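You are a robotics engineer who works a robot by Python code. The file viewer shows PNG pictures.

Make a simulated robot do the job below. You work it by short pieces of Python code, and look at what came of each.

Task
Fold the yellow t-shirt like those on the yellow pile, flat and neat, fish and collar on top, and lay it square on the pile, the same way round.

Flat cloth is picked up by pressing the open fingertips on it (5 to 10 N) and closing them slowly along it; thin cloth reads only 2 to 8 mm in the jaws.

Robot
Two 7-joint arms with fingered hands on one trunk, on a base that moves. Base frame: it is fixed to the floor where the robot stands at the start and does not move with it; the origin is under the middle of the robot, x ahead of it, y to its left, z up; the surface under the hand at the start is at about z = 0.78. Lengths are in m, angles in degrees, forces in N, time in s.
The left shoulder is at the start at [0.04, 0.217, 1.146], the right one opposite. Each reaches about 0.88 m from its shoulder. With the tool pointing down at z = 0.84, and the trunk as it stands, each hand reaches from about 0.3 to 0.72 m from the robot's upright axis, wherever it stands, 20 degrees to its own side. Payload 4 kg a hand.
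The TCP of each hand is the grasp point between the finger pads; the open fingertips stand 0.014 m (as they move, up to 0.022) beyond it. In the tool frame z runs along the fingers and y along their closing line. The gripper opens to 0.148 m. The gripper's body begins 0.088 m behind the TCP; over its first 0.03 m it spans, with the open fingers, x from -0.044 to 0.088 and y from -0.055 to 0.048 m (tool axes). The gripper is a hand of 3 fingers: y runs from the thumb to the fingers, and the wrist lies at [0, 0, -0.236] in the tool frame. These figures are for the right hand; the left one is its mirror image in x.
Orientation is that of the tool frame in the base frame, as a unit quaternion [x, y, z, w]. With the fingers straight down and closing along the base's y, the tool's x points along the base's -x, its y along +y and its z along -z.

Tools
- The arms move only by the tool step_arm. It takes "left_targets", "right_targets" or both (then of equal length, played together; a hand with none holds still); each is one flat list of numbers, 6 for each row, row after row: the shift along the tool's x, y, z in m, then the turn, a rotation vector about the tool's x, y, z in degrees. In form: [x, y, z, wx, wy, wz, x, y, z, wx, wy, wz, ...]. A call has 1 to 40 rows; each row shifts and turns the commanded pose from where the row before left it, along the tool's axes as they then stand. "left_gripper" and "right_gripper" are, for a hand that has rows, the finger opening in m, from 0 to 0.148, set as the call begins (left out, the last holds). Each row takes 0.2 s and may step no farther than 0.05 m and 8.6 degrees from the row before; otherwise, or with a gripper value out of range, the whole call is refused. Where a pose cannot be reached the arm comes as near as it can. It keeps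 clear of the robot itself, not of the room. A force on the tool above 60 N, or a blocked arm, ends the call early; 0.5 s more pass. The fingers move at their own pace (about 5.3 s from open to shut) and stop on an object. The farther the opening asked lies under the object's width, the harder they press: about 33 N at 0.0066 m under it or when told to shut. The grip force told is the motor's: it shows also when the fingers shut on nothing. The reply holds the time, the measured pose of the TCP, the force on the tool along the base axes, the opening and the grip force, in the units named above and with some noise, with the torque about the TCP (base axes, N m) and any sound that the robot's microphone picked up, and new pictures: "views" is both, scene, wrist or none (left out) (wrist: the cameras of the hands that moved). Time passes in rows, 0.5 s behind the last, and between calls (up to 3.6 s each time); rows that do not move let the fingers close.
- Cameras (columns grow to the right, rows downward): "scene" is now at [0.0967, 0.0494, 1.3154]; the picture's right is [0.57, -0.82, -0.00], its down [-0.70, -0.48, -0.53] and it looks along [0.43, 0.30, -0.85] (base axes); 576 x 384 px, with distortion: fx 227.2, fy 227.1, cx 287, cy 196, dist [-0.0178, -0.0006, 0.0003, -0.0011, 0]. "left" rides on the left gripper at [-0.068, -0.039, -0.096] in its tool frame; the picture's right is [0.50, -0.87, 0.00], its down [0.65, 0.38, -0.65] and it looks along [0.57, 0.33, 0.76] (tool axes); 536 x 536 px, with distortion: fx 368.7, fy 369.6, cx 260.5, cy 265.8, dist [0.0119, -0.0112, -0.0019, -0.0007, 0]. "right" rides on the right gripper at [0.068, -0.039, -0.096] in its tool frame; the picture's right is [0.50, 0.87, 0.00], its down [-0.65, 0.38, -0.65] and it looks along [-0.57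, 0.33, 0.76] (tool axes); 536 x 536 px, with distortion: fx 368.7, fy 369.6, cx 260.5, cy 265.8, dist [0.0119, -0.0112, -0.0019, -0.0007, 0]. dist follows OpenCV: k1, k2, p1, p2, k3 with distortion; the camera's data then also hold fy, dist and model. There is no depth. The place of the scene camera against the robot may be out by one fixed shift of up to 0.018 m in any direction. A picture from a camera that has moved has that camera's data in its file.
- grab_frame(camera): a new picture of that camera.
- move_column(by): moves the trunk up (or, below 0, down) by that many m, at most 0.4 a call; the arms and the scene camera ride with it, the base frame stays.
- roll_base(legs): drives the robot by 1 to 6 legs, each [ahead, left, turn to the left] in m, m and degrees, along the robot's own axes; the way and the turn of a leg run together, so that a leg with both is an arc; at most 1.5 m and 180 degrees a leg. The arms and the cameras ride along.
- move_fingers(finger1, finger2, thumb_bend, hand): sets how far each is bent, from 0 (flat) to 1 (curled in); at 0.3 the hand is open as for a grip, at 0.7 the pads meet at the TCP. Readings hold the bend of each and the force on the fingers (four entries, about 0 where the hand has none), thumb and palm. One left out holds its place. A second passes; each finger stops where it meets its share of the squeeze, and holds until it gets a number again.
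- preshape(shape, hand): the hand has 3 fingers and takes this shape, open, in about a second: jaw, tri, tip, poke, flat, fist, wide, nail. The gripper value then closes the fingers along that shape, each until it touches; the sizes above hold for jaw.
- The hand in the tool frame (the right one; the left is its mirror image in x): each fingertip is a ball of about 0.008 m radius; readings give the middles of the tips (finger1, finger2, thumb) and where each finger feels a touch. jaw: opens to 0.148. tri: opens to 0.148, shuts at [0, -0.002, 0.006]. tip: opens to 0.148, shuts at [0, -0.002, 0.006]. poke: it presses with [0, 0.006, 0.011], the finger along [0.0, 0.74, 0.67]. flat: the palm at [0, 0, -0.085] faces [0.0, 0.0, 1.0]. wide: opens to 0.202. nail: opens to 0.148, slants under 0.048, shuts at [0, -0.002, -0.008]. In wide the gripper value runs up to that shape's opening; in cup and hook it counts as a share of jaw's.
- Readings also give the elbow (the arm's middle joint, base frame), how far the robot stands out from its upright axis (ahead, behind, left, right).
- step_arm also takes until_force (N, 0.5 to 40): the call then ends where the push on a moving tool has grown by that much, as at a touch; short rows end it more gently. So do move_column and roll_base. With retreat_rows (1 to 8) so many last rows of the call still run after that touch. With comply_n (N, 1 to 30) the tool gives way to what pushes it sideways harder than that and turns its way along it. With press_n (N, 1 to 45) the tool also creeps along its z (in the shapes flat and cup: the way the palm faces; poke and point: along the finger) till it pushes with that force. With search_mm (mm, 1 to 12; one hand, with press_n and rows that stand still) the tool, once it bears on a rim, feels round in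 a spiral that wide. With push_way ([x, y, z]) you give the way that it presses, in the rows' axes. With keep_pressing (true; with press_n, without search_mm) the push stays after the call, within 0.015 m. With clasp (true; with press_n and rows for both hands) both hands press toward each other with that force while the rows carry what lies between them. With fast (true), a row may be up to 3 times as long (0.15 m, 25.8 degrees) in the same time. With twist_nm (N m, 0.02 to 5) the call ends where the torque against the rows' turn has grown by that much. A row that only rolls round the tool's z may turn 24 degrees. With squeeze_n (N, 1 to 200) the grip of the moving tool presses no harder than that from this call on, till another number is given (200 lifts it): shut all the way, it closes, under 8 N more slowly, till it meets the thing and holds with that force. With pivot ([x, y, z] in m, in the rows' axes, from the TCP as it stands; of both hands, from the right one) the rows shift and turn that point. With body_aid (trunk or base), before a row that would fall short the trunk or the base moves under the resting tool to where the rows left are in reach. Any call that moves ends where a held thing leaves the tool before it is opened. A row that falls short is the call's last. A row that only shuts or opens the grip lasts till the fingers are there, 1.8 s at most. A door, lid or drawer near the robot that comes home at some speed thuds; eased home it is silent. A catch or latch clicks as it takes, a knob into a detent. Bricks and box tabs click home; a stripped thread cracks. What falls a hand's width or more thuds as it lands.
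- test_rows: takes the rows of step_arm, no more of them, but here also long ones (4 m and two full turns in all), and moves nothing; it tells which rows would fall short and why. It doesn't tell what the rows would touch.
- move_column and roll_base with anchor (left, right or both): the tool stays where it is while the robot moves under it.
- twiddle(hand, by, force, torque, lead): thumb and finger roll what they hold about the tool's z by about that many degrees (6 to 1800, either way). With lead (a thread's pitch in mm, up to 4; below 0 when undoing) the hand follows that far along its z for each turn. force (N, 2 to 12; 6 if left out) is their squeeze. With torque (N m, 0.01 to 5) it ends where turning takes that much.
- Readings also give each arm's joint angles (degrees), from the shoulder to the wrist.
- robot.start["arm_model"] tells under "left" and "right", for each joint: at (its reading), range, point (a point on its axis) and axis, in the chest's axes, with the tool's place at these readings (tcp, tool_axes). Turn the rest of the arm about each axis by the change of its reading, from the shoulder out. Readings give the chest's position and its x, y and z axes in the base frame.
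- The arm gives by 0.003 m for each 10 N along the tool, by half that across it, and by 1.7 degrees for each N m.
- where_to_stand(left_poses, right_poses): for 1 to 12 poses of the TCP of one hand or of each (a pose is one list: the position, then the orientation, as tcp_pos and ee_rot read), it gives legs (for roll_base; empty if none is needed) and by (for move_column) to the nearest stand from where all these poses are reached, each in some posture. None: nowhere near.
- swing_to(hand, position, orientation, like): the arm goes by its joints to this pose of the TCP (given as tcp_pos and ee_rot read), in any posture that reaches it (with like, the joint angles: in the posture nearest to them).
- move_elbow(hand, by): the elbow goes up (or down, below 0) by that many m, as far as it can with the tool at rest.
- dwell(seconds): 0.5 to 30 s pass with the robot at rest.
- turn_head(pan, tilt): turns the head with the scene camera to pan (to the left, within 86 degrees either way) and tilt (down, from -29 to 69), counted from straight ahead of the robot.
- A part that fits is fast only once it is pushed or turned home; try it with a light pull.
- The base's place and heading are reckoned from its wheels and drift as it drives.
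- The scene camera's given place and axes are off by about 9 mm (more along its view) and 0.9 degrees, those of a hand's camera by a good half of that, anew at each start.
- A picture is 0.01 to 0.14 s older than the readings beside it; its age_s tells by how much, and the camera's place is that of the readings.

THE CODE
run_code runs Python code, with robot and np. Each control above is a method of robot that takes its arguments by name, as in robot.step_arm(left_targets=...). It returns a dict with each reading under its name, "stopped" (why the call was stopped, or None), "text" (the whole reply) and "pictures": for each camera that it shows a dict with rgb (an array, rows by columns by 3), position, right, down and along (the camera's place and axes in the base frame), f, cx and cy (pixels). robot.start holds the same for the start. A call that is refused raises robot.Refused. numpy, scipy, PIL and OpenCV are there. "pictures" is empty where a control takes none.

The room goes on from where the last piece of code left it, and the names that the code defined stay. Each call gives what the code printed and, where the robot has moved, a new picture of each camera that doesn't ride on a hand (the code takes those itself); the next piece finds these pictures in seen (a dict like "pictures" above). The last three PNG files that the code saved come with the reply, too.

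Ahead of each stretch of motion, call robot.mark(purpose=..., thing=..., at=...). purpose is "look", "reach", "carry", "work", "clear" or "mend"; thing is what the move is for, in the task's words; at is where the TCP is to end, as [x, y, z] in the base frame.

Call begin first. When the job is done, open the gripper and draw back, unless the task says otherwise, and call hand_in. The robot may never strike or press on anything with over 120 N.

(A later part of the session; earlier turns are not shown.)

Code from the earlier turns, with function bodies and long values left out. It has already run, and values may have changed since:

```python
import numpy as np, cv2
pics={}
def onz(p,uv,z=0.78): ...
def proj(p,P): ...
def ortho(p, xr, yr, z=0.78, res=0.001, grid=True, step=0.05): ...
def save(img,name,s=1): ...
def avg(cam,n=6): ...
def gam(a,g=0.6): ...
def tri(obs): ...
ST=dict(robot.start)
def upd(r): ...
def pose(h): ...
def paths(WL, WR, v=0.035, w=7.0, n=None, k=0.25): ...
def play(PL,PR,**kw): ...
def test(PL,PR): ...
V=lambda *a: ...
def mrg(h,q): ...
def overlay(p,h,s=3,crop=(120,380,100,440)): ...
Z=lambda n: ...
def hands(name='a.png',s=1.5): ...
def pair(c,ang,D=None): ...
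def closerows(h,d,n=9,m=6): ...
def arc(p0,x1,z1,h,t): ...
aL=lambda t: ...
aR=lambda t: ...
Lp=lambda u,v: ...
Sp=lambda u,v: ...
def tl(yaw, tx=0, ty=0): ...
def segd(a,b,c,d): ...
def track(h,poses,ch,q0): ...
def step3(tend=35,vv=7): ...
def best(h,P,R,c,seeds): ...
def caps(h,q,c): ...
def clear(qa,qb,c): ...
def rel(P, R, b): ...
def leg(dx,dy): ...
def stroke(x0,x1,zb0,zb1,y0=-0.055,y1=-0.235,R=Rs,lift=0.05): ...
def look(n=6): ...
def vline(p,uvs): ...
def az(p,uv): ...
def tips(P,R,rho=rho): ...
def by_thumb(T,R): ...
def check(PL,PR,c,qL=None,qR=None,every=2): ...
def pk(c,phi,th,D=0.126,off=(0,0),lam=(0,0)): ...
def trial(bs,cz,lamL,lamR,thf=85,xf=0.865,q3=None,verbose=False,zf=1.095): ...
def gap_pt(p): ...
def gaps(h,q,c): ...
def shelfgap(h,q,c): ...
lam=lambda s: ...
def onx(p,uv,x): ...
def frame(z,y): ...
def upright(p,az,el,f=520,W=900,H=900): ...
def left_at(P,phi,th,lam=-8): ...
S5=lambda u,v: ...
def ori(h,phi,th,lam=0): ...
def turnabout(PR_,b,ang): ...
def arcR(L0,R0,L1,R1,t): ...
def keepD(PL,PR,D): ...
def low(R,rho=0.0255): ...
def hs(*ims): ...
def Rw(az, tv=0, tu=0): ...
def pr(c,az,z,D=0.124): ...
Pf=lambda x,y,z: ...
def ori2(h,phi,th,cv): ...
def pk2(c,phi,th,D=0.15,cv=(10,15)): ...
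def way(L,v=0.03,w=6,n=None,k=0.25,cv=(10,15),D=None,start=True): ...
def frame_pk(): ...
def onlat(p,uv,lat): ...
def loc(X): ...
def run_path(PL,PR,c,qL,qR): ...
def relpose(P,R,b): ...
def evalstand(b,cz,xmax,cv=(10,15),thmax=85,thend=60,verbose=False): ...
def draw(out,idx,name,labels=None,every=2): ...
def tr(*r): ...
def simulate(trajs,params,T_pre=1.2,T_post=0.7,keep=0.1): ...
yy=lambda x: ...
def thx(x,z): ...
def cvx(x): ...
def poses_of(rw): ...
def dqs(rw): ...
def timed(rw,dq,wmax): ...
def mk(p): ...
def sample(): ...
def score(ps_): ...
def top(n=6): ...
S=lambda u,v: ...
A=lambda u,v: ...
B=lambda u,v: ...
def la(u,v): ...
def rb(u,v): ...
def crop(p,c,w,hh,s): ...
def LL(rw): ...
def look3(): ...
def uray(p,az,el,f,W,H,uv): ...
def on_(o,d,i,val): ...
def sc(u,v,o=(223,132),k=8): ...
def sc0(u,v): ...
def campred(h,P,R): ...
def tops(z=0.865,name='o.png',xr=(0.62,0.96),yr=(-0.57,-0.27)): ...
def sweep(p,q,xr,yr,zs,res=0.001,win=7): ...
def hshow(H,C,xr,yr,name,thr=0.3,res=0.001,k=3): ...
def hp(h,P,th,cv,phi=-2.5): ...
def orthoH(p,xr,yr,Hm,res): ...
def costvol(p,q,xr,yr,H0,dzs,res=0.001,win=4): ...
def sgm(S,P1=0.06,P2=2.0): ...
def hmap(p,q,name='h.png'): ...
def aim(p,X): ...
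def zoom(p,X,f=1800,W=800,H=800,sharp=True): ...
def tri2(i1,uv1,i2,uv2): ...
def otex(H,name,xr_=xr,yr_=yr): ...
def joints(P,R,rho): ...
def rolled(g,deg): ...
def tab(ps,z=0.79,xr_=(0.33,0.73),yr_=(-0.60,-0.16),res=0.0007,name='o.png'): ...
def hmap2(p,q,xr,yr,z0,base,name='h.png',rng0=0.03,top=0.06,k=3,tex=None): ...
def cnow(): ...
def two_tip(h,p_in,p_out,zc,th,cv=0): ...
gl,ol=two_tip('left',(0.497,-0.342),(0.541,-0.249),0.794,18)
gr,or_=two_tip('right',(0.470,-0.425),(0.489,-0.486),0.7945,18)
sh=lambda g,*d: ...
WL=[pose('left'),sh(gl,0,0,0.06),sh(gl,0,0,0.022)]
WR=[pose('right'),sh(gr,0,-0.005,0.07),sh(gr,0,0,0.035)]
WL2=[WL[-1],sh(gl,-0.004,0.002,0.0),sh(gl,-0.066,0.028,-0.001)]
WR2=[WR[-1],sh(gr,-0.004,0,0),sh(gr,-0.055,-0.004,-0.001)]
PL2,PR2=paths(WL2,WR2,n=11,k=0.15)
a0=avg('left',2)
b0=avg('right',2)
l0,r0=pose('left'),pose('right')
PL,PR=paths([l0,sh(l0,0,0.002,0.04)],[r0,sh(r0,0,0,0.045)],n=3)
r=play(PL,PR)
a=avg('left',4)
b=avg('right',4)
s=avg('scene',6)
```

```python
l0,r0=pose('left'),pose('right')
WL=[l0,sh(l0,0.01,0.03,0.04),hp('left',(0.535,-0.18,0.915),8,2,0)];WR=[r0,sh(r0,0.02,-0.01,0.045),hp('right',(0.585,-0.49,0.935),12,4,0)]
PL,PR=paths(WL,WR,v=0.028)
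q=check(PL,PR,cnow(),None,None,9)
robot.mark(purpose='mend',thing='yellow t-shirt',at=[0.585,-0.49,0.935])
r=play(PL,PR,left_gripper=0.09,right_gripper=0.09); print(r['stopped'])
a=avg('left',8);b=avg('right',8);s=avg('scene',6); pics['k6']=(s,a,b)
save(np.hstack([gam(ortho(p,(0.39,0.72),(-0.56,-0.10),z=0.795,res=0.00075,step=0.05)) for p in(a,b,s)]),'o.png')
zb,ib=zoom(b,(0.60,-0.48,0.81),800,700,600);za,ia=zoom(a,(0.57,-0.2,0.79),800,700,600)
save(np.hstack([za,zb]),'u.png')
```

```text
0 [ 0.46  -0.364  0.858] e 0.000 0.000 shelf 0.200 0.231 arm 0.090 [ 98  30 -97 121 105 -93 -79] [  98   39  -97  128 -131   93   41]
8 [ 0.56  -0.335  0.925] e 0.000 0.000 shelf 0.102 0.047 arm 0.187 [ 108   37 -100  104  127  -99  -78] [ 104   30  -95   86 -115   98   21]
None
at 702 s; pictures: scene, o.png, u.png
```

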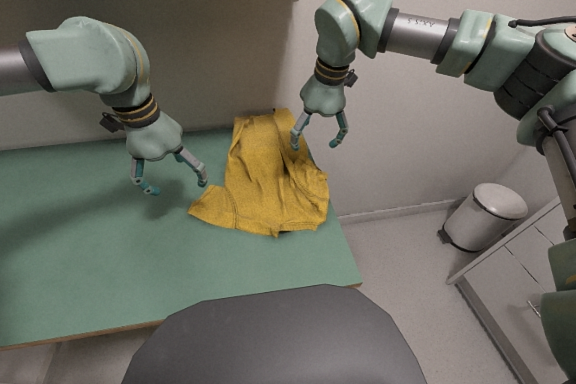

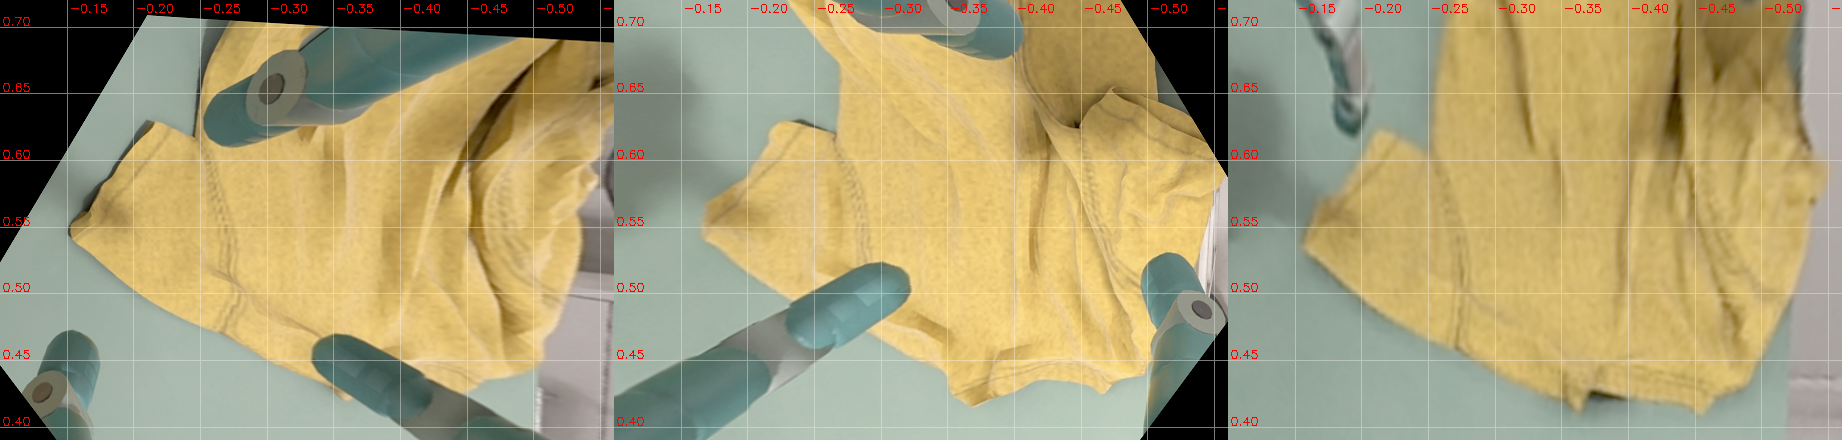

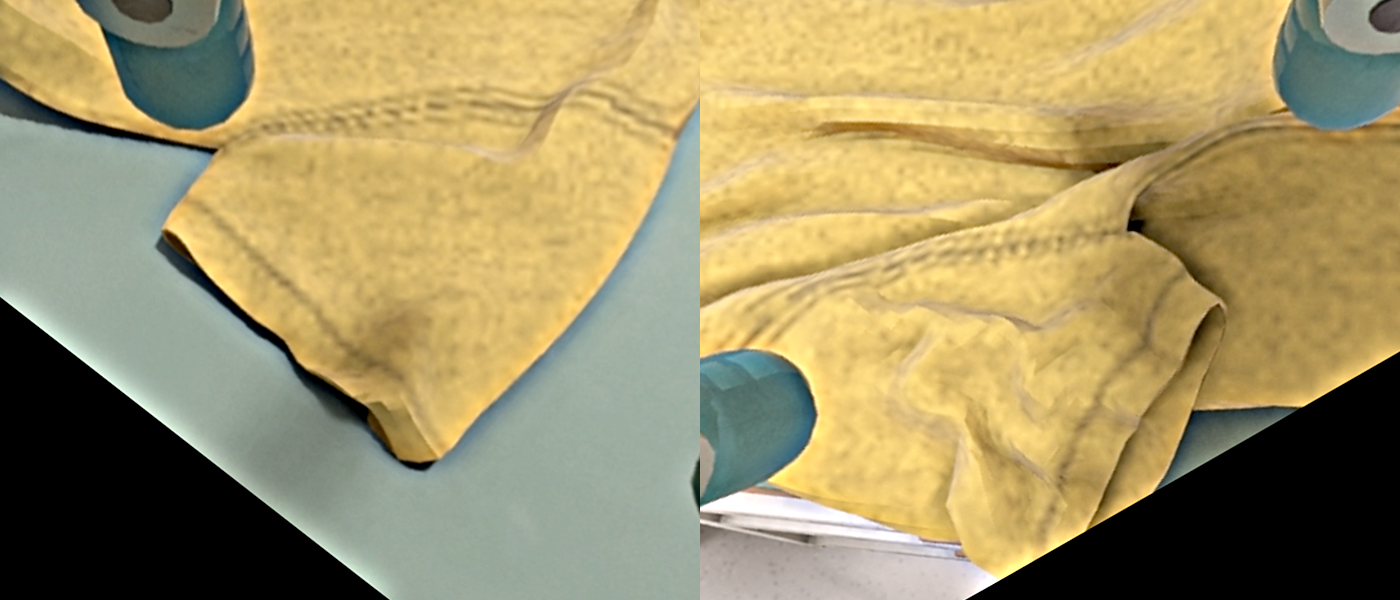

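```python
gl=hp('left',(0.572,-0.188,0.797),0,0,50);gr=hp('right',(0.583,-0.528,0.80),4,0,-15)
WL=[pose('left'),sh(gl,0,0,0.06),sh(gl,0,0,0.03)];WR=[pose('right'),sh(gr,0,0.005,0.085),sh(gr,0,0,0.05)]
PL,PR=paths(WL,WR,v=0.025,w=7.5)
print(len(PL));test(PL,PR);q=check(PL,PR,cnow(),None,None,4)
robot.mark(purpose='mend',thing='yellow t-shirt',at=[0.583,-0.528,0.80])
r=play(PL,PR,left_gripper=0.05,right_gripper=0.045); print(r['stopped'])
a=avg('left',6);b=avg('right',6);s=avg('scene',4)
def mark_tips(img,h,xr_,yr_,res):
    for t in pose(h)[1].apply(np.array(ST[h+'_fingertips']))+pose(h)[0]:
        cv2.circle(img,(int((yr_[1]-t[1])/res),int((xr_[1]-t[0])/res)),int(0.008/res),(255,0,0),1)
    return img
o1=mark_tips(gam(ortho(a,(0.50,0.67),(-0.28,-0.11),z=0.786,res=0.0003,step=0.02)).copy(),'left',(0.50,0.67),(-0.28,-0.11),0.0003)
o2=mark_tips(gam(ortho(b,(0.50,0.67),(-0.59,-0.42),z=0.80,res=0.0003,step=0.02)).copy(),'right',(0.50,0.67),(-0.59,-0.42),0.0003)
save(np.hstack([o1,o2,cv2.resize(gam(b['rgb']),(o1.shape[0],o1.shape[0]))]),'o.png')
```

```text
10
every row is in reach
0 [ 0.562 -0.337  0.925] e 0.000 0.000 shelf 0.097 0.045 arm 0.187 [ 108   36 -101  103  128  -99  -76] [ 104   30  -95   86 -115  100   21]
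4 [ 0.574 -0.349  0.903] e 0.000 0.000 shelf 0.074 0.040 arm 0.179 [ 108   31 -107   92  131  -96  -57] [ 103   29  -98   82 -115  103   24]
8 [ 0.577 -0.357  0.849] e 0.000 0.000 shelf 0.105 0.061 arm 0.185 [ 104   28 -112   87  130  -90  -43] [  98   29  -99   79 -117  102   29]
9 [ 0.577 -0.358  0.838] e 0.000 0.000 shelf 0.113 0.070 arm 0.186 [ 103   28 -112   87  128  -89  -43] [  97   29  -99   80 -117  100   29]
None
at 705 s; pictures: scene, o.png
```

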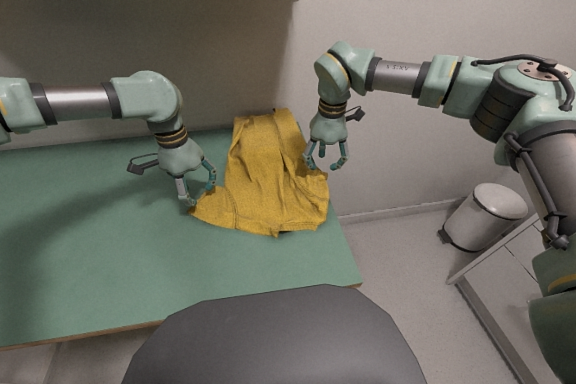

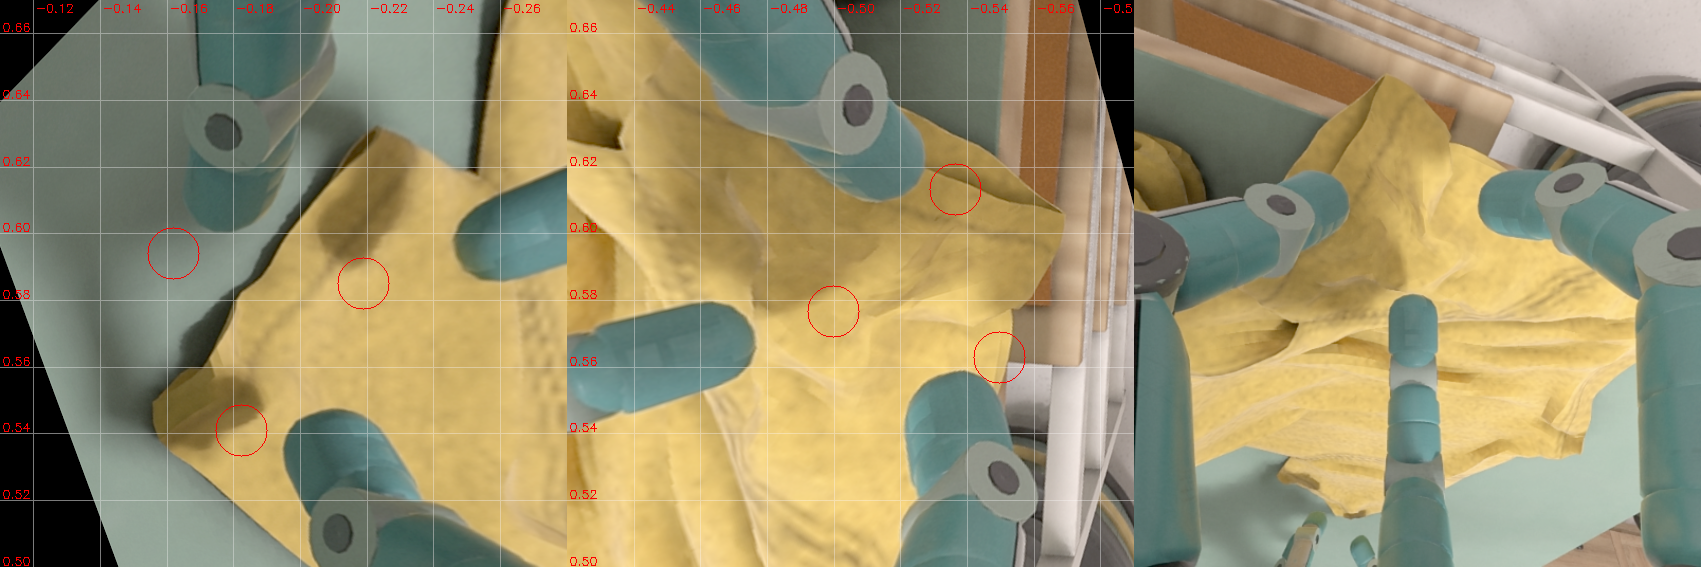

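```python
gr=hp('right',(0.600,-0.544,0.801),3,0,-18)
PL,PR=paths([pose('left'),sh(gl,0,0,0.012),sh(gl,0,0,0.0)],[pose('right'),sh(gr,0,0,0.03),gr],n=6)
r=play(PL,PR); print(r['stopped'],ST['left_contact_force'],ST['right_contact_force']); b0=avg('right',2)
r=upd(robot.step_arm(right_targets=Z(10),right_gripper=0.0)); print(ST['right_bend'],ST['right_opening'])
r=upd(robot.step_arm(left_targets=Z(4),press_n=6)); print(ST['left_tcp_pos'],ST['left_contact_force'])
r=upd(robot.step_arm(left_targets=Z(11),left_gripper=0.0,press_n=6)); print(ST['left_tcp_pos'],ST['left_contact_force'],ST['left_bend'],ST['left_opening'])
a=avg('left',2);b=avg('right',2)
save(np.hstack([a['rgb'],b0['rgb'],b['rgb']]),'a.png',1.0)
```

```text
None [0.2, 0.0, 0.4] [0.3, 0.1, 0.3]
[0.7, 0.7, 0.7] 0.0
[0.572, -0.188, 0.7963] [0.9, 0.1, 6.2]
[0.5719, -0.1884, 0.7954] [1.6, -0.7, 5.4] [0.69, 0.7, 0.7] 0.002
at 717 s; pictures: scene, a.png
```

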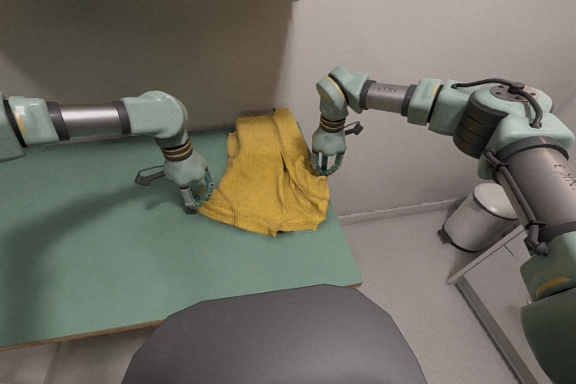

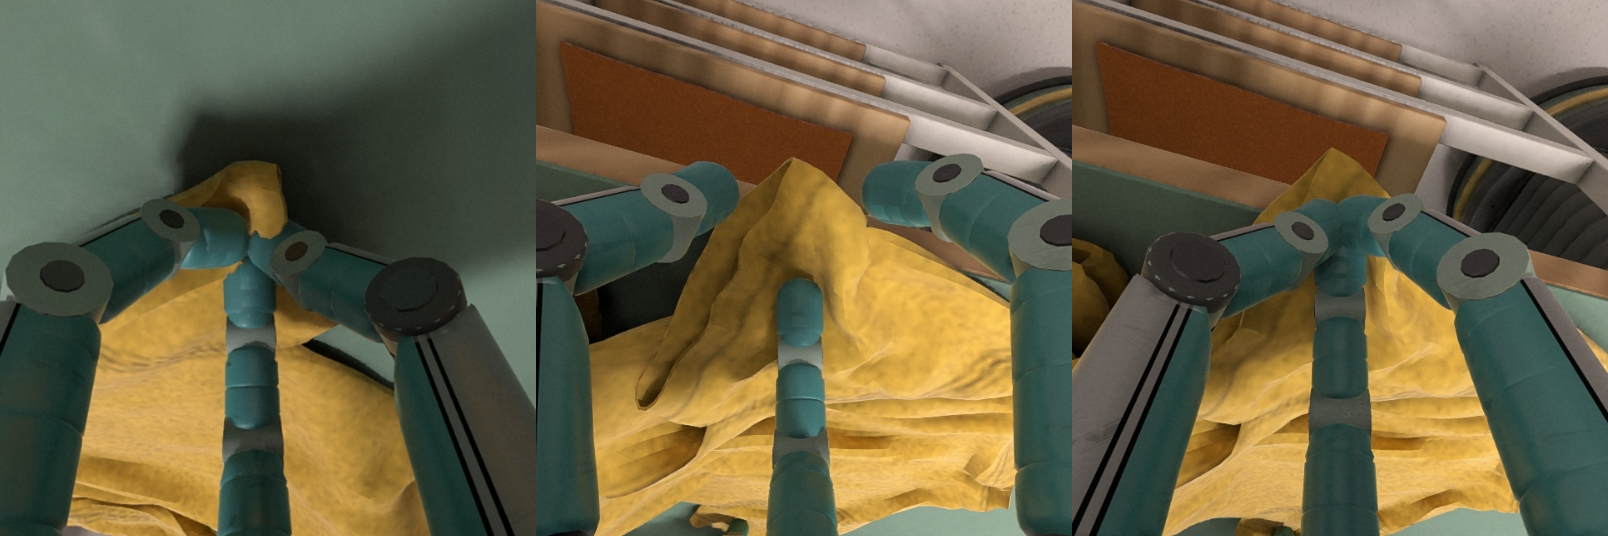

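```python
bb=pics['k6'][2]
print(tri([(b0,(793-536,158)),(b,(1331-1072,149))]))
# hover picture (tip at 1385,76 in the 567 px tile)
print([onz(b0,[(793-536,158)],z)[0].round(3) for z in(0.77,0.78,0.79)])
hov=dict(b0); hov['position']=V(*b0['position'])+(sh(hp('right',(0.583,-0.528,0.80),4,0,-15),0,0,0.05)[0]-gr[0])
b_keep=b; b=b0; P_,R_=sh(hp('right',(0.583,-0.528,0.80),4,0,-15),0,0,0.05); hov=campred('right',P_,R_); b=b_keep
print(tri([(b0,(793-536,158)),(hov,((1385-1134)*536/567,76*536/567))]))
print(tri([(b0,(866-536,215)),(hov,((1450-1134)*536/567,138*536/567))]))
print((pose('right')[1].apply(np.array(ST['right_fingertips']))+pose('right')[0]).round(3).tolist())
```

```text
(array([ 0.61077723, -0.62043822,  0.90505689]), [array([-10257., -10158.]), array([-10259., -10149.])])
[array([ 0.606, -0.563,  0.77 ]), array([ 0.607, -0.567,  0.78 ]), array([ 0.607, -0.571,  0.79 ])]
(array([ 0.60655481, -0.56021131,  0.76420045]), [array([-1.4,  0.4]), array([ 1.2, -0.2])])
(array([ 0.571785  , -0.54360034,  0.76579658]), [array([-1. ,  0.4]), array([ 0.9, -0.3])])
[[0.596, -0.548, 0.793], [0.599, -0.539, 0.792], [0.604, -0.546, 0.794]]
at 717 s; pictures: none, as the robot has not moved
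```

```python
gr=hp('right',(0.598,-0.531,0.798),0,0,-72)
r0=pose('right')
_,PR=paths(None,[r0,(V(0.599,-0.54,0.822),hp('right',(0,0,0),2,0,-35)[1]),(V(0.598,-0.531,0.818),gr[1]),gr],n=11)
test(None,PR)
r=play(None,PR,right_gripper=0.042); print(r['stopped'],ST['right_contact_force'])
r=upd(robot.step_arm(right_targets=Z(4),press_n=5)); print(ST['right_tcp_pos'],ST['right_contact_force']); b0=avg('right',2)
r=upd(robot.step_arm(right_targets=Z(10),right_gripper=0.0,press_n=5)); print(ST['right_tcp_pos'],ST['right_contact_force'],ST['right_bend'],ST['right_opening'])
b=avg('right',2)
save(np.hstack([b0['rgb'],b['rgb']]),'a.png',1.0)
```

```text
every row is in reach
None [-0.1, -0.6, 0.1]
[0.5981, -0.5314, 0.7957] [-0.4, -0.3, 5.3]
[0.5987, -0.5317, 0.7957] [0.8, -1.0, 5.4] [0.69, 0.69, 0.7] 0.0
at 728 s; pictures: scene, a.png
```

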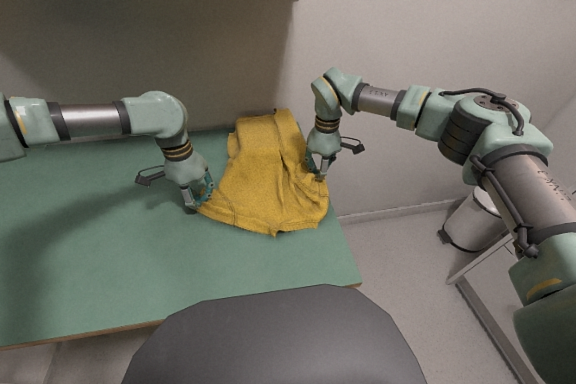

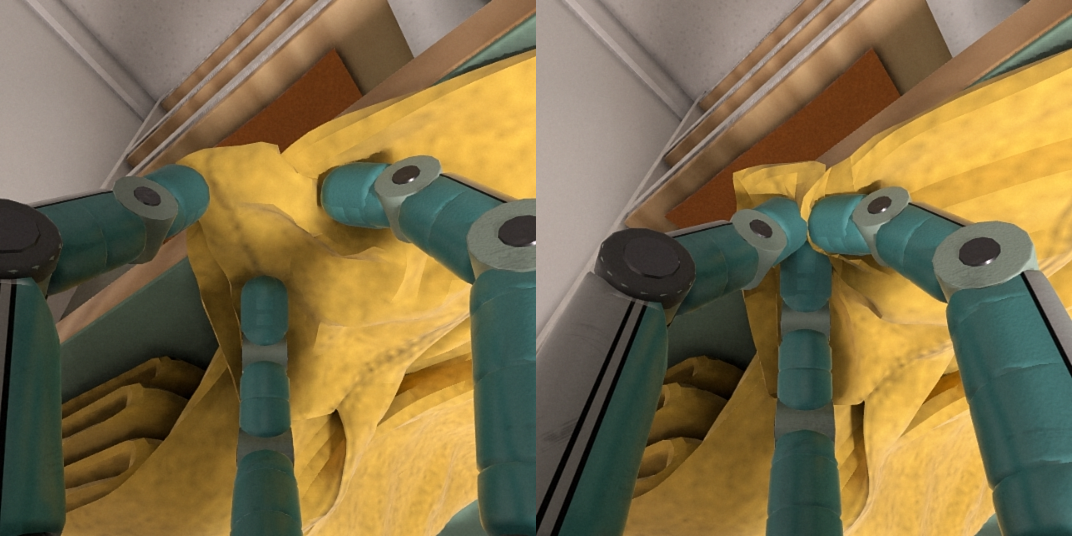

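```python
l0,r0=pose('left'),pose('right')
WL=[l0,sh(l0,-0.002,0.003,0.015),sh(l0,-0.005,0.012,0.02),sh(l0,-0.008,0.02,0.02)]
WR=[r0,sh(r0,-0.008,-0.008,0.035),hp('right',(0.55,-0.60,0.848),2,0,-76),hp('right',(0.518,-0.665,0.83),2,0,-80)]
PL,PR=paths(WL,WR,v=0.02)
print(len(PL));test(PL,PR);q=check(PL,PR,cnow(),None,None,5)
robot.mark(purpose='mend',thing='yellow t-shirt',at=[0.518,-0.665,0.83])
r=play(PL,PR); print(r['stopped'],ST['left_contact_force'],ST['right_contact_force'])
s=avg('scene',8)
save(gam(ortho(s,(0.38,1.0),(-0.72,-0.10),z=0.795,res=0.0008,step=0.05)),'o.png')
```

```text
12
every row is in reach
0 [ 0.585 -0.36   0.802] e 0.000 0.000 shelf 0.139 0.094 arm 0.196 [  99   29 -111   87  124  -88  -43] [  90   25  -95   69 -121  103   78]
5 [ 0.564 -0.381  0.831] e 0.000 0.000 shelf 0.126 0.079 arm 0.250 [ 101   30 -111   89  126  -89  -43] [  95   35  -95   81 -122  108   81]
10 [ 0.543 -0.414  0.824] e 0.000 0.000 shelf 0.128 0.138 arm 0.303 [ 101   32 -111   90  126  -89  -43] [  94   47  -96   89 -123  106   82]
11 [ 0.541 -0.417  0.823] e 0.000 0.000 shelf 0.128 0.145 arm 0.303 [ 101   32 -111   90  126  -89  -43] [  94   48  -96   89 -123  106   82]
None [-0.1, -2.3, -0.2] [0.4, 2.4, -1.0]
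at 736 s; pictures: scene, o.png
```

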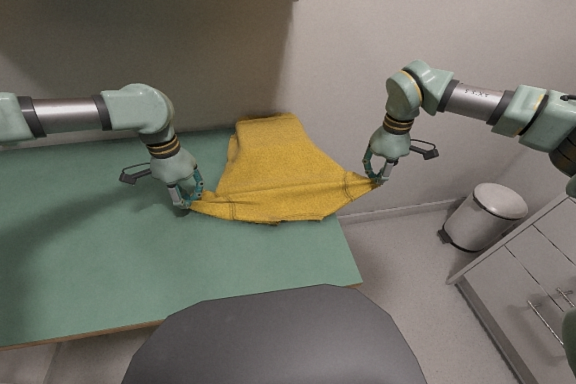

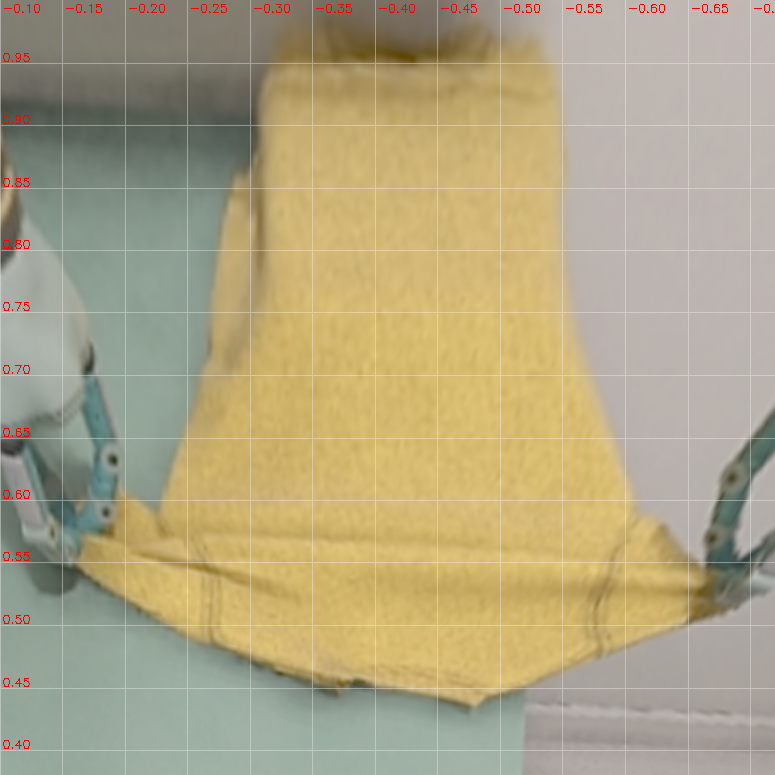

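```python
l0,r0=pose('left'),pose('right')
WR=[r0]+[hp('right',(0.517,-0.513-R_*np.cos(np.radians(t)),0.79+R_*np.sin(np.radians(t))),th,cv,-80) for t,R_,th,cv in((45,0.15,4,0),(90,0.148,8,0),(130,0.148,6,0),(162,0.15,4,0))]
WL=[l0,sh(l0,0,-0.004,-0.008)]+[sh(l0,0,-0.004,-0.008)]*3
PL,PR=paths(WL,WR,v=0.028)
print(len(PL));test(PL,PR);q=check(PL,PR,cnow(),None,None,3)
```

```text
17
every row is in reach
0 [ 0.54  -0.415  0.824] e 0.000 0.000 shelf 0.131 0.140 arm 0.303 [ 100   32 -111   90  125  -89  -43] [  94   48  -96   90 -123  107   82]
3 [ 0.54  -0.401  0.846] e 0.000 0.000 shelf 0.137 0.097 arm 0.303 [ 100   31 -111   90  124  -88  -43] [ 100   45  -96   92 -123  113   84]
6 [ 0.54  -0.367  0.866] e 0.000 0.000 shelf 0.137 0.067 arm 0.236 [ 100   31 -111   90  124  -88  -43] [ 105   36  -96   93 -123  119   91]
9 [ 0.54  -0.326  0.868] e 0.000 0.000 shelf 0.137 0.071 arm 0.158 [ 100   31 -111   90  124  -88  -43] [ 104   25  -94   92 -123  121   99]
12 [ 0.54  -0.29   0.849] e 0.000 0.000 shelf 0.137 0.093 arm 0.085 [ 100   31 -111   90  124  -88  -43] [  98   17  -91   89 -125  118  107]
15 [ 0.54  -0.274  0.825] e 0.000 0.000 shelf 0.137 0.126 arm 0.045 [ 100   31 -111   90  124  -88  -43] [  92   13  -91   88 -128  114  112]
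16 [ 0.54  -0.272  0.82 ] e 0.000 0.000 shelf 0.137 0.133 arm 0.041 [ 100   31 -111   90  124  -88  -43] [  91   13  -91   88 -128  113  112]
at 740 s; pictures: scene
```

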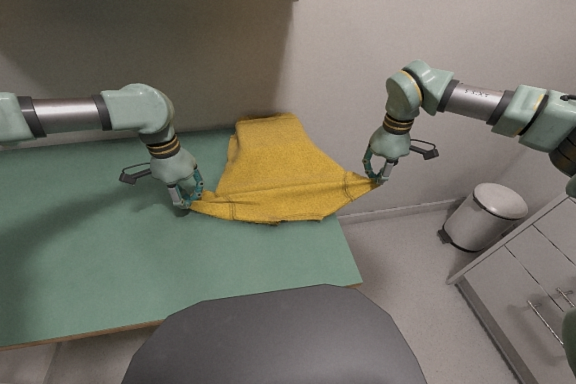

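```python
WR=[r0]+[hp('right',(0.517,-0.513-R_*np.cos(np.radians(t)),0.79+R_*np.sin(np.radians(t))),th,cv,-80) for t,R_,th,cv in((45,0.15,-2,3),(90,0.148,-8,6),(130,0.148,-13,5),(164,0.15,-16,4))]
PL,PR=paths(WL,WR,v=0.028)
print(pose('right')[1].apply([0,0,1]).round(2),PR[-1][1].apply([0,0,1]).round(2));test(PL,PR);q=check(PL,PR,cnow(),None,None,5)
robot.mark(purpose='work',thing='yellow t-shirt',at=[0.517,-0.369,0.83])
r=play(PL,PR); print(r['stopped'],ST['left_contact_force'],ST['right_contact_force'])
s=avg('scene',8);a=avg('left',3);b=avg('right',3)
save(np.hstack([gam(ortho(s,(0.38,1.0),(-0.62,-0.12),z=0.81,res=0.001,step=0.05))[:620],cv2.resize(a['rgb'],(620,620)),cv2.resize(b['rgb'],(620,620))]),'o.png')
```

```text
[ 0.   -0.03 -1.  ] [ 0.02  0.28 -0.96]
every row is in reach
0 [ 0.54  -0.415  0.824] e 0.000 0.000 shelf 0.131 0.142 arm 0.303 [ 100   32 -111   90  125  -89  -43] [  94   48  -96   90 -122  107   82]
5 [ 0.54  -0.379  0.861] e 0.000 0.000 shelf 0.137 0.085 arm 0.295 [ 100   31 -111   90  124  -88  -43] [ 100   45  -90   94 -118  111   89]
10 [ 0.54  -0.31   0.863] e 0.000 0.000 shelf 0.137 0.083 arm 0.168 [ 100   31 -111   90  124  -88  -43] [  95   32  -82   96 -116  107  106]
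15 [ 0.54  -0.273  0.823] e 0.000 0.000 shelf 0.137 0.134 arm 0.109 [ 100   31 -111   90  124  -88  -43] [  84   24  -81   94 -119   98  114]
16 [ 0.54  -0.271  0.818] e 0.000 0.000 shelf 0.137 0.142 arm 0.106 [ 100   31 -111   90  124  -88  -43] [  83   24  -81   94 -120   97  115]
None [0.1, 0.0, 0.5] [0.7, -0.4, -0.2]
at 747 s; pictures: scene, o.png
```

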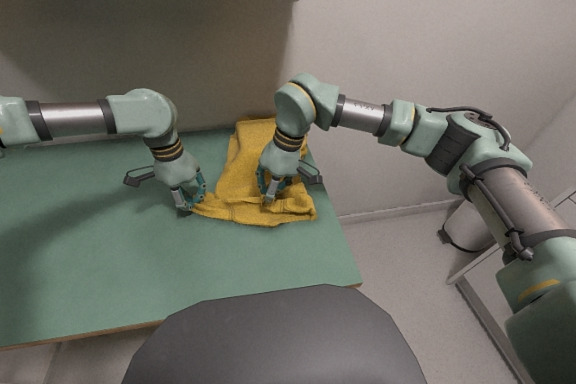

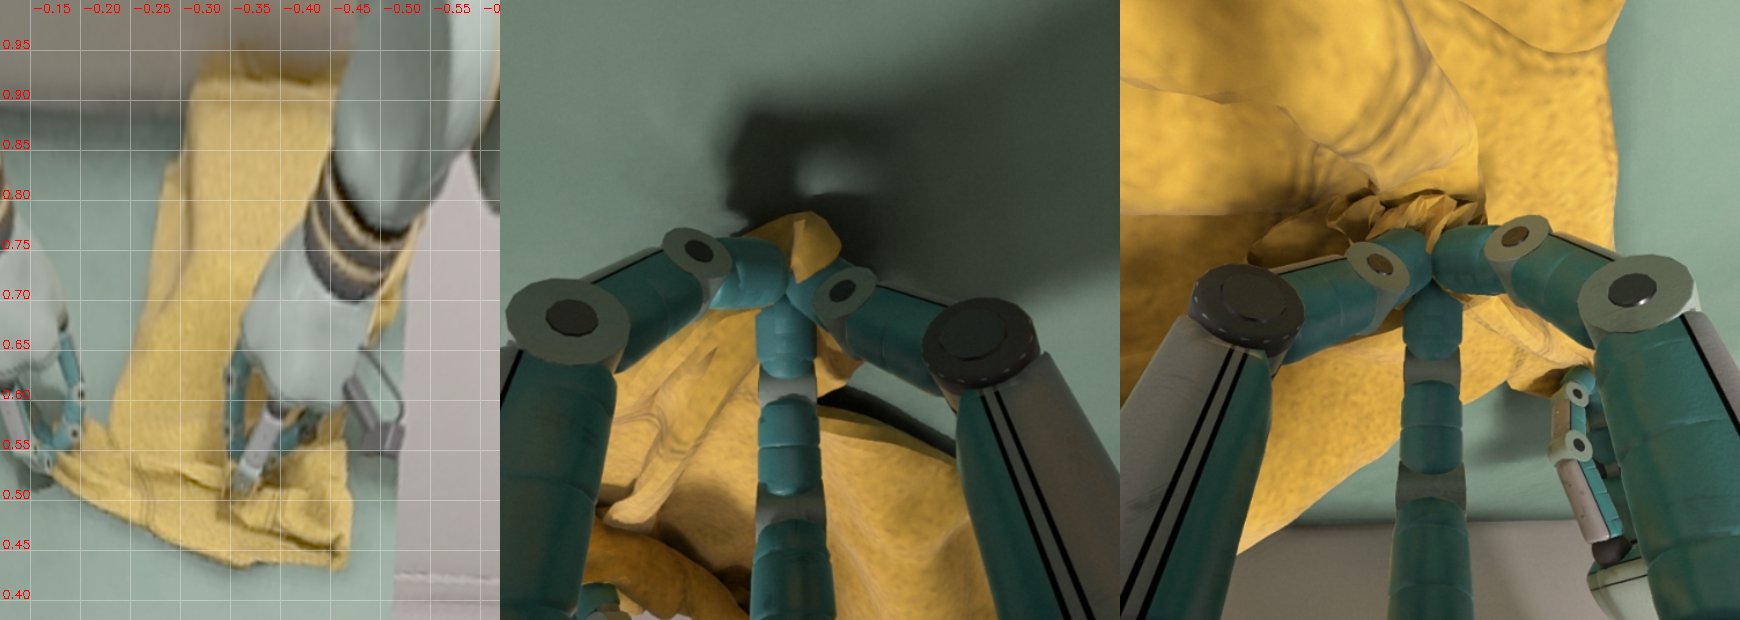

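```python
s=avg('scene',14)
o1=gam(ortho(s,(0.39,0.66),(-0.55,-0.14),z=0.79,res=0.00045,step=0.05))
za,_=zoom(a,(0.50,-0.40,0.80),900,700,600)
save(np.hstack([o1[:600],za]),'o.png')
print(onz(s,proj(s,V(*ST['right_tcp_pos'])),0.79), ST['right_tcp_pos'])
```

```text
[[ 0.55435127 -0.37300487  0.79      ]] [0.517, -0.3685, 0.8312]
at 747 s; pictures: o.png
```

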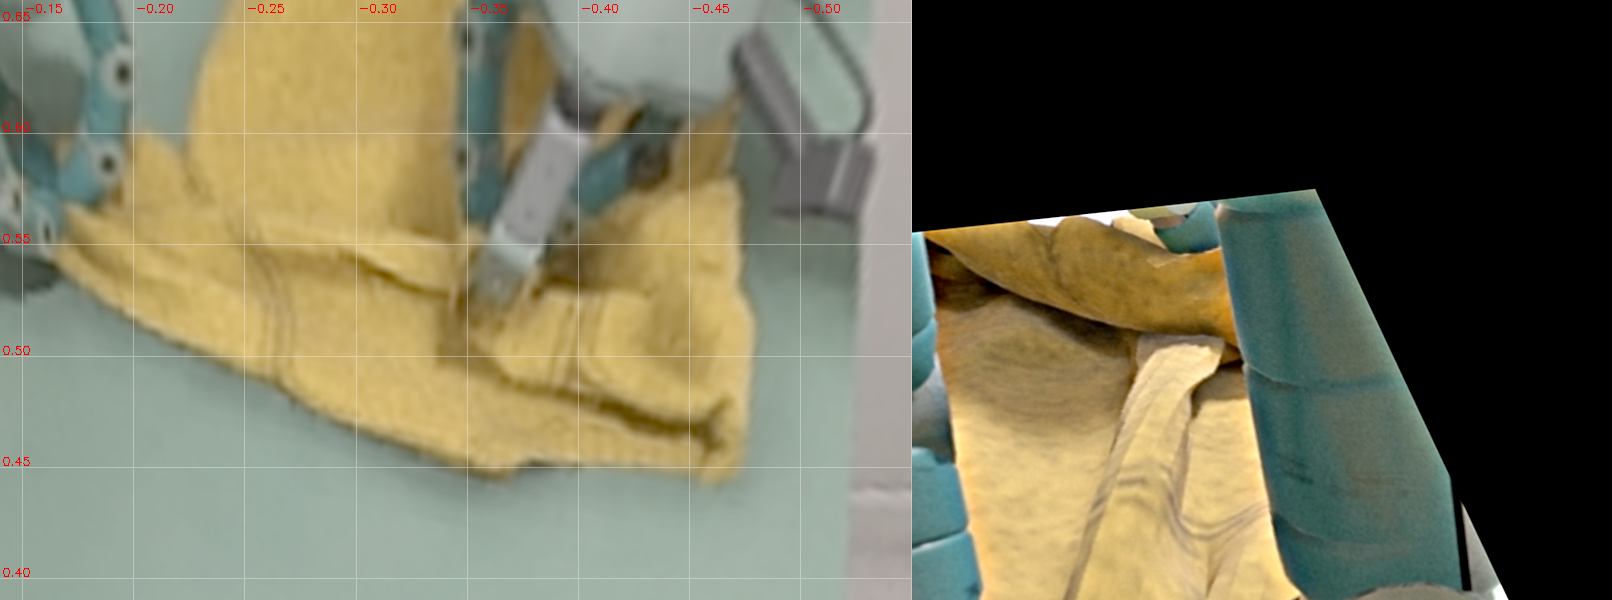

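```python
r0=pose('right')
W=[r0]+[hp('right',(x,y,z),th,cv,-80) for x,y,z,th,cv in((0.517,-0.44,0.895,-12,5),(0.518,-0.495,0.925,-8,6),(0.52,-0.538,0.908,-6,6))]
_,P1=paths(None,W,v=0.028)
W=[W[-1]]+[hp('right',(x,y,z),th,cv,-80) for x,y,z,th,cv in((0.52,-0.50,0.895,-8,6),(0.52,-0.445,0.85,-12,5),(0.52,-0.388,0.806,-15,4))]
_,P2=paths(None,W,v=0.022)
test(None,P1+P2);q=check([pose('left')]*len(P1+P2),P1+P2,cnow(),None,None,6)
robot.mark(purpose='mend',thing='yellow t-shirt',at=[0.52,-0.388,0.806])
r=play(None,P1+P2); print(r['stopped'],ST['left_contact_force'],ST['right_contact_force'])
s=avg('scene',12);a=avg('left',3);b=avg('right',3)
save(np.hstack([gam(ortho(s,(0.39,0.79),(-0.56,-0.14),z=0.79,res=0.00065,step=0.05))[:600],cv2.resize(b['rgb'],(600,600))]),'o.png')
```

```text
every row is in reach
0 [ 0.54  -0.274  0.822] e 0.000 0.000 shelf 0.138 0.135 arm 0.114 [ 100   31 -111   90  124  -88  -43] [  84   25  -81   94 -119   99  114]
6 [ 0.541 -0.34   0.864] e 0.000 0.000 shelf 0.138 0.082 arm 0.223 [ 100   31 -111   90  124  -88  -43] [  97   38  -85   97 -117  109  100]
12 [ 0.542 -0.327  0.844] e 0.000 0.000 shelf 0.138 0.100 arm 0.208 [ 100   31 -111   90  124  -88  -43] [  92   36  -84   98 -118  105  104]
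18 [ 0.542 -0.283  0.807] e 0.000 0.000 shelf 0.138 0.149 arm 0.130 [ 100   31 -111   90  124  -88  -43] [  81   27  -82   94 -121   96  112]
19 [ 0.542 -0.28   0.805] e 0.000 0.000 shelf 0.138 0.154 arm 0.124 [ 100   31 -111   90  124  -88  -43] [  81   26  -82   94 -121   96  113]
None [0.1, -0.2, 0.6] [0.6, -1.4, 1.8]
at 752 s; pictures: scene, o.png
```

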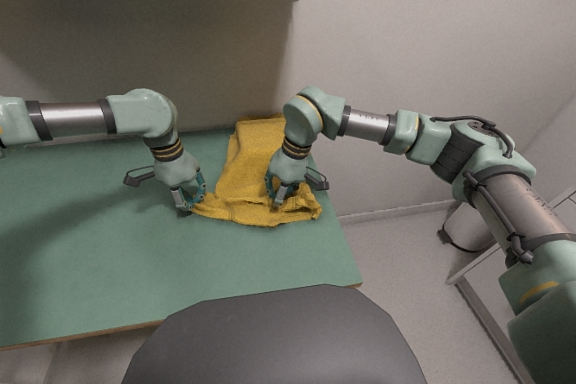

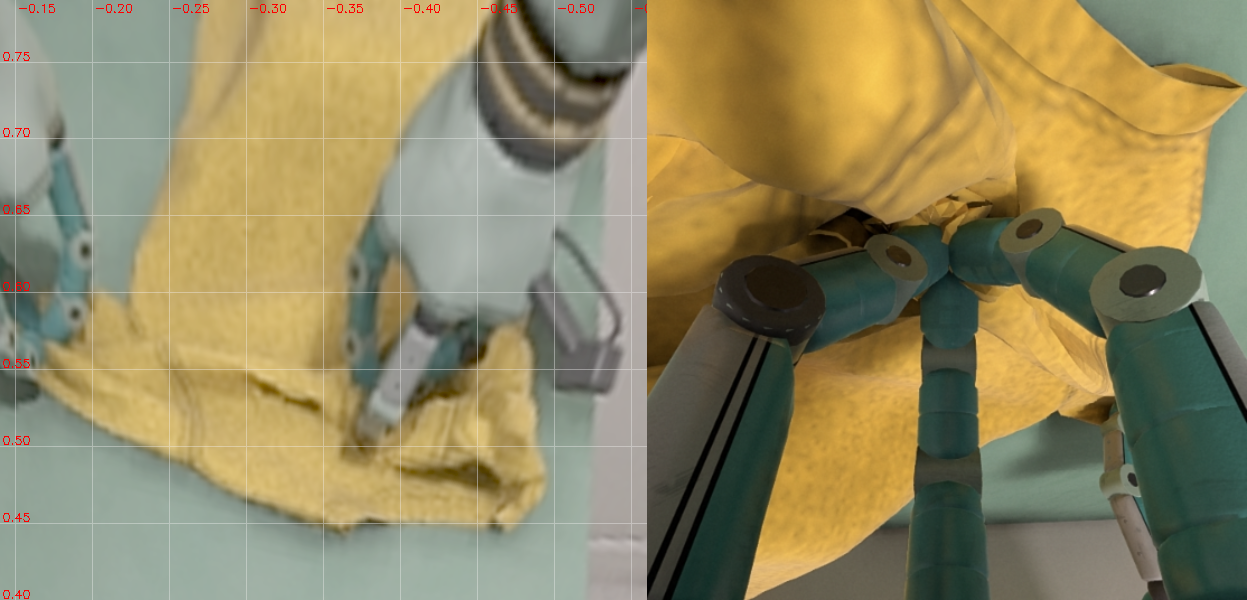

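```python
r0=pose('right')
PR=[sh(r0,0,0,d) for d in(0.003,0.005,0.007,0.009,0.014,0.026,0.04)]
robot.mark(purpose='clear',thing='yellow t-shirt',at=[0.52,-0.388,0.85])
r=play(None,PR,right_gripper=0.06); b0=avg('right',2)
W=[pose('right'),hp('right',(0.54,-0.44,0.90),-6,8,-62),hp('right',(0.62,-0.52,0.945),22,6,-25),hp('right',(0.68,-0.54,0.95),38,8,-8)]
_,PR=paths(None,W,v=0.03,w=7.5)
print(len(PR));test(None,PR);q=check([pose('left')]*len(PR),PR,cnow(),None,None,3)
save(b0['rgb'],'a.png',0.9)
```

```text
15
every row is in reach
0 [ 0.543 -0.284  0.829] e 0.000 0.000 shelf 0.138 0.119 arm 0.131 [ 100   31 -111   90  124  -88  -43] [  86   27  -81   94 -118  100  109]
3 [ 0.551 -0.305  0.851] e 0.000 0.000 shelf 0.138 0.080 arm 0.158 [ 100   31 -111   90  124  -88  -43] [  95   28  -86   92 -117  104   89]
6 [ 0.568 -0.327  0.866] e 0.000 0.000 shelf 0.138 0.061 arm 0.185 [ 100   31 -111   90  124  -88  -43] [ 102   29  -93   90 -120  103   68]
9 [ 0.589 -0.344  0.874] e 0.000 0.000 shelf 0.138 0.054 arm 0.206 [ 100   31 -111   90  124  -88  -43] [ 105   30  -97   88 -125   97   50]
12 [ 0.613 -0.354  0.877] e 0.000 0.000 shelf 0.138 0.063 arm 0.234 [ 100   31 -111   90  124  -88  -43] [ 102   35  -95   89 -130   82   41]
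14 [ 0.622 -0.356  0.877] e 0.000 0.000 shelf 0.138 0.065 arm 0.244 [ 100   31 -111   90  124  -88  -43] [ 100   36  -94   88 -131   76   37]
at 754 s; pictures: scene, a.png
```

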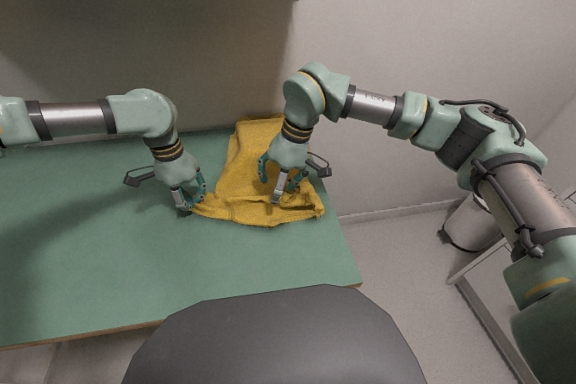

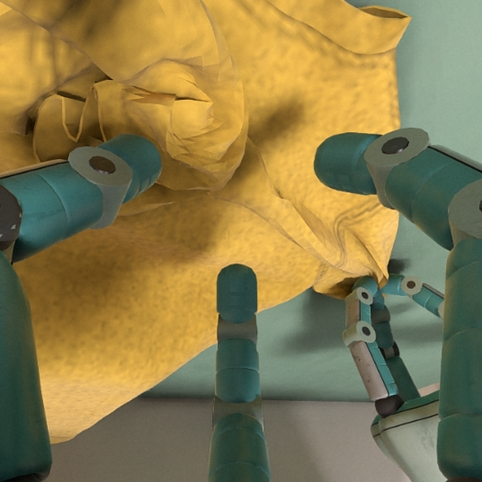

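```python
robot.mark(purpose='reach',thing='yellow t-shirt',at=[0.68,-0.54,0.95])
r=play(None,PR,right_gripper=0.09); print(r['stopped'])
s=avg('scene',10);b=avg('right',8);a=avg('left',4); pics['k7']=(s,a,b)
save(np.hstack([gam(ortho(s,(0.39,0.95),(-0.58,-0.14),z=0.80,res=0.0008,step=0.05))[:700],gam(upright(b,35,-55,f=480,W=800,H=700))]),'o.png')
```

```text
None
at 759 s; pictures: scene, o.png
```

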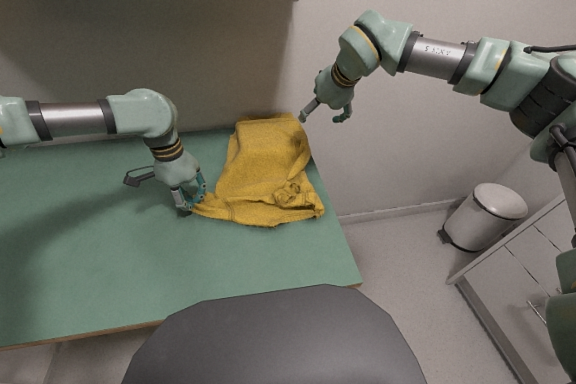

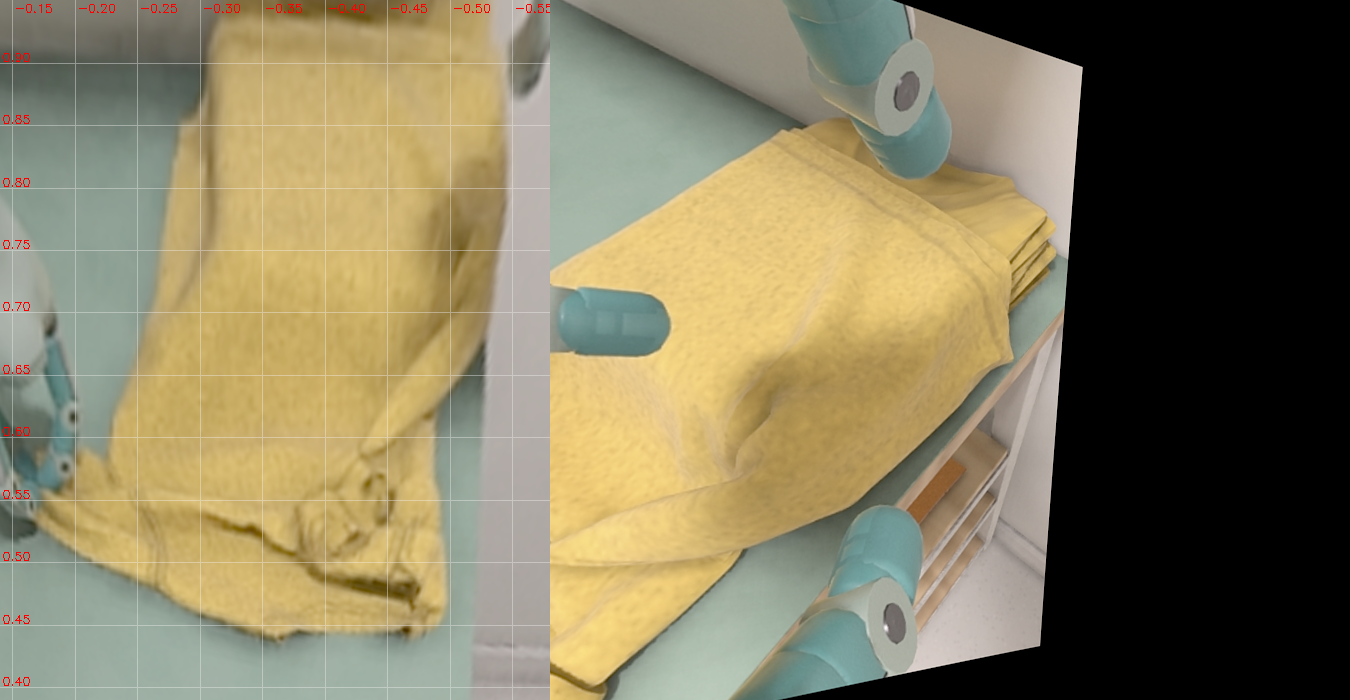

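```python
b_hi=b
_,PR=paths(None,[pose('right'),hp('right',(0.70,-0.565,0.88),30,10,-5)],v=0.025)
q=check([pose('left')]*len(PR),PR,cnow(),None,None,9)
r=play(None,PR); print(r['stopped'])
b=avg('right',10)
save(np.hstack([gam(upright(b_hi,45,-58,f=700,W=750,H=700)),gam(upright(b,50,-50,f=520,W=750,H=700))]),'u.png')
Hh,Cc=hmap2(b,b_hi,(0.62,0.88),(-0.57,-0.44),0.825,0.781,k=4,rng0=0.04,tex=b_hi)
print(b['position'],b_hi['position'])
```

```text
0 [ 0.624 -0.358  0.871] e 0.000 0.000 shelf 0.138 0.062 arm 0.248 [ 100   31 -111   90  124  -88  -43] [  99   36  -94   86 -129   75   34]
3 [ 0.632 -0.368  0.842] e 0.000 0.000 shelf 0.138 0.072 arm 0.276 [ 100   31 -111   90  124  -88  -43] [  93   34  -93   73 -119   71   20]
None
[ 0.6846 -0.6466  0.9715] [ 0.6468 -0.6158  1.0431]
at 764 s; pictures: scene, u.png, h.png
```

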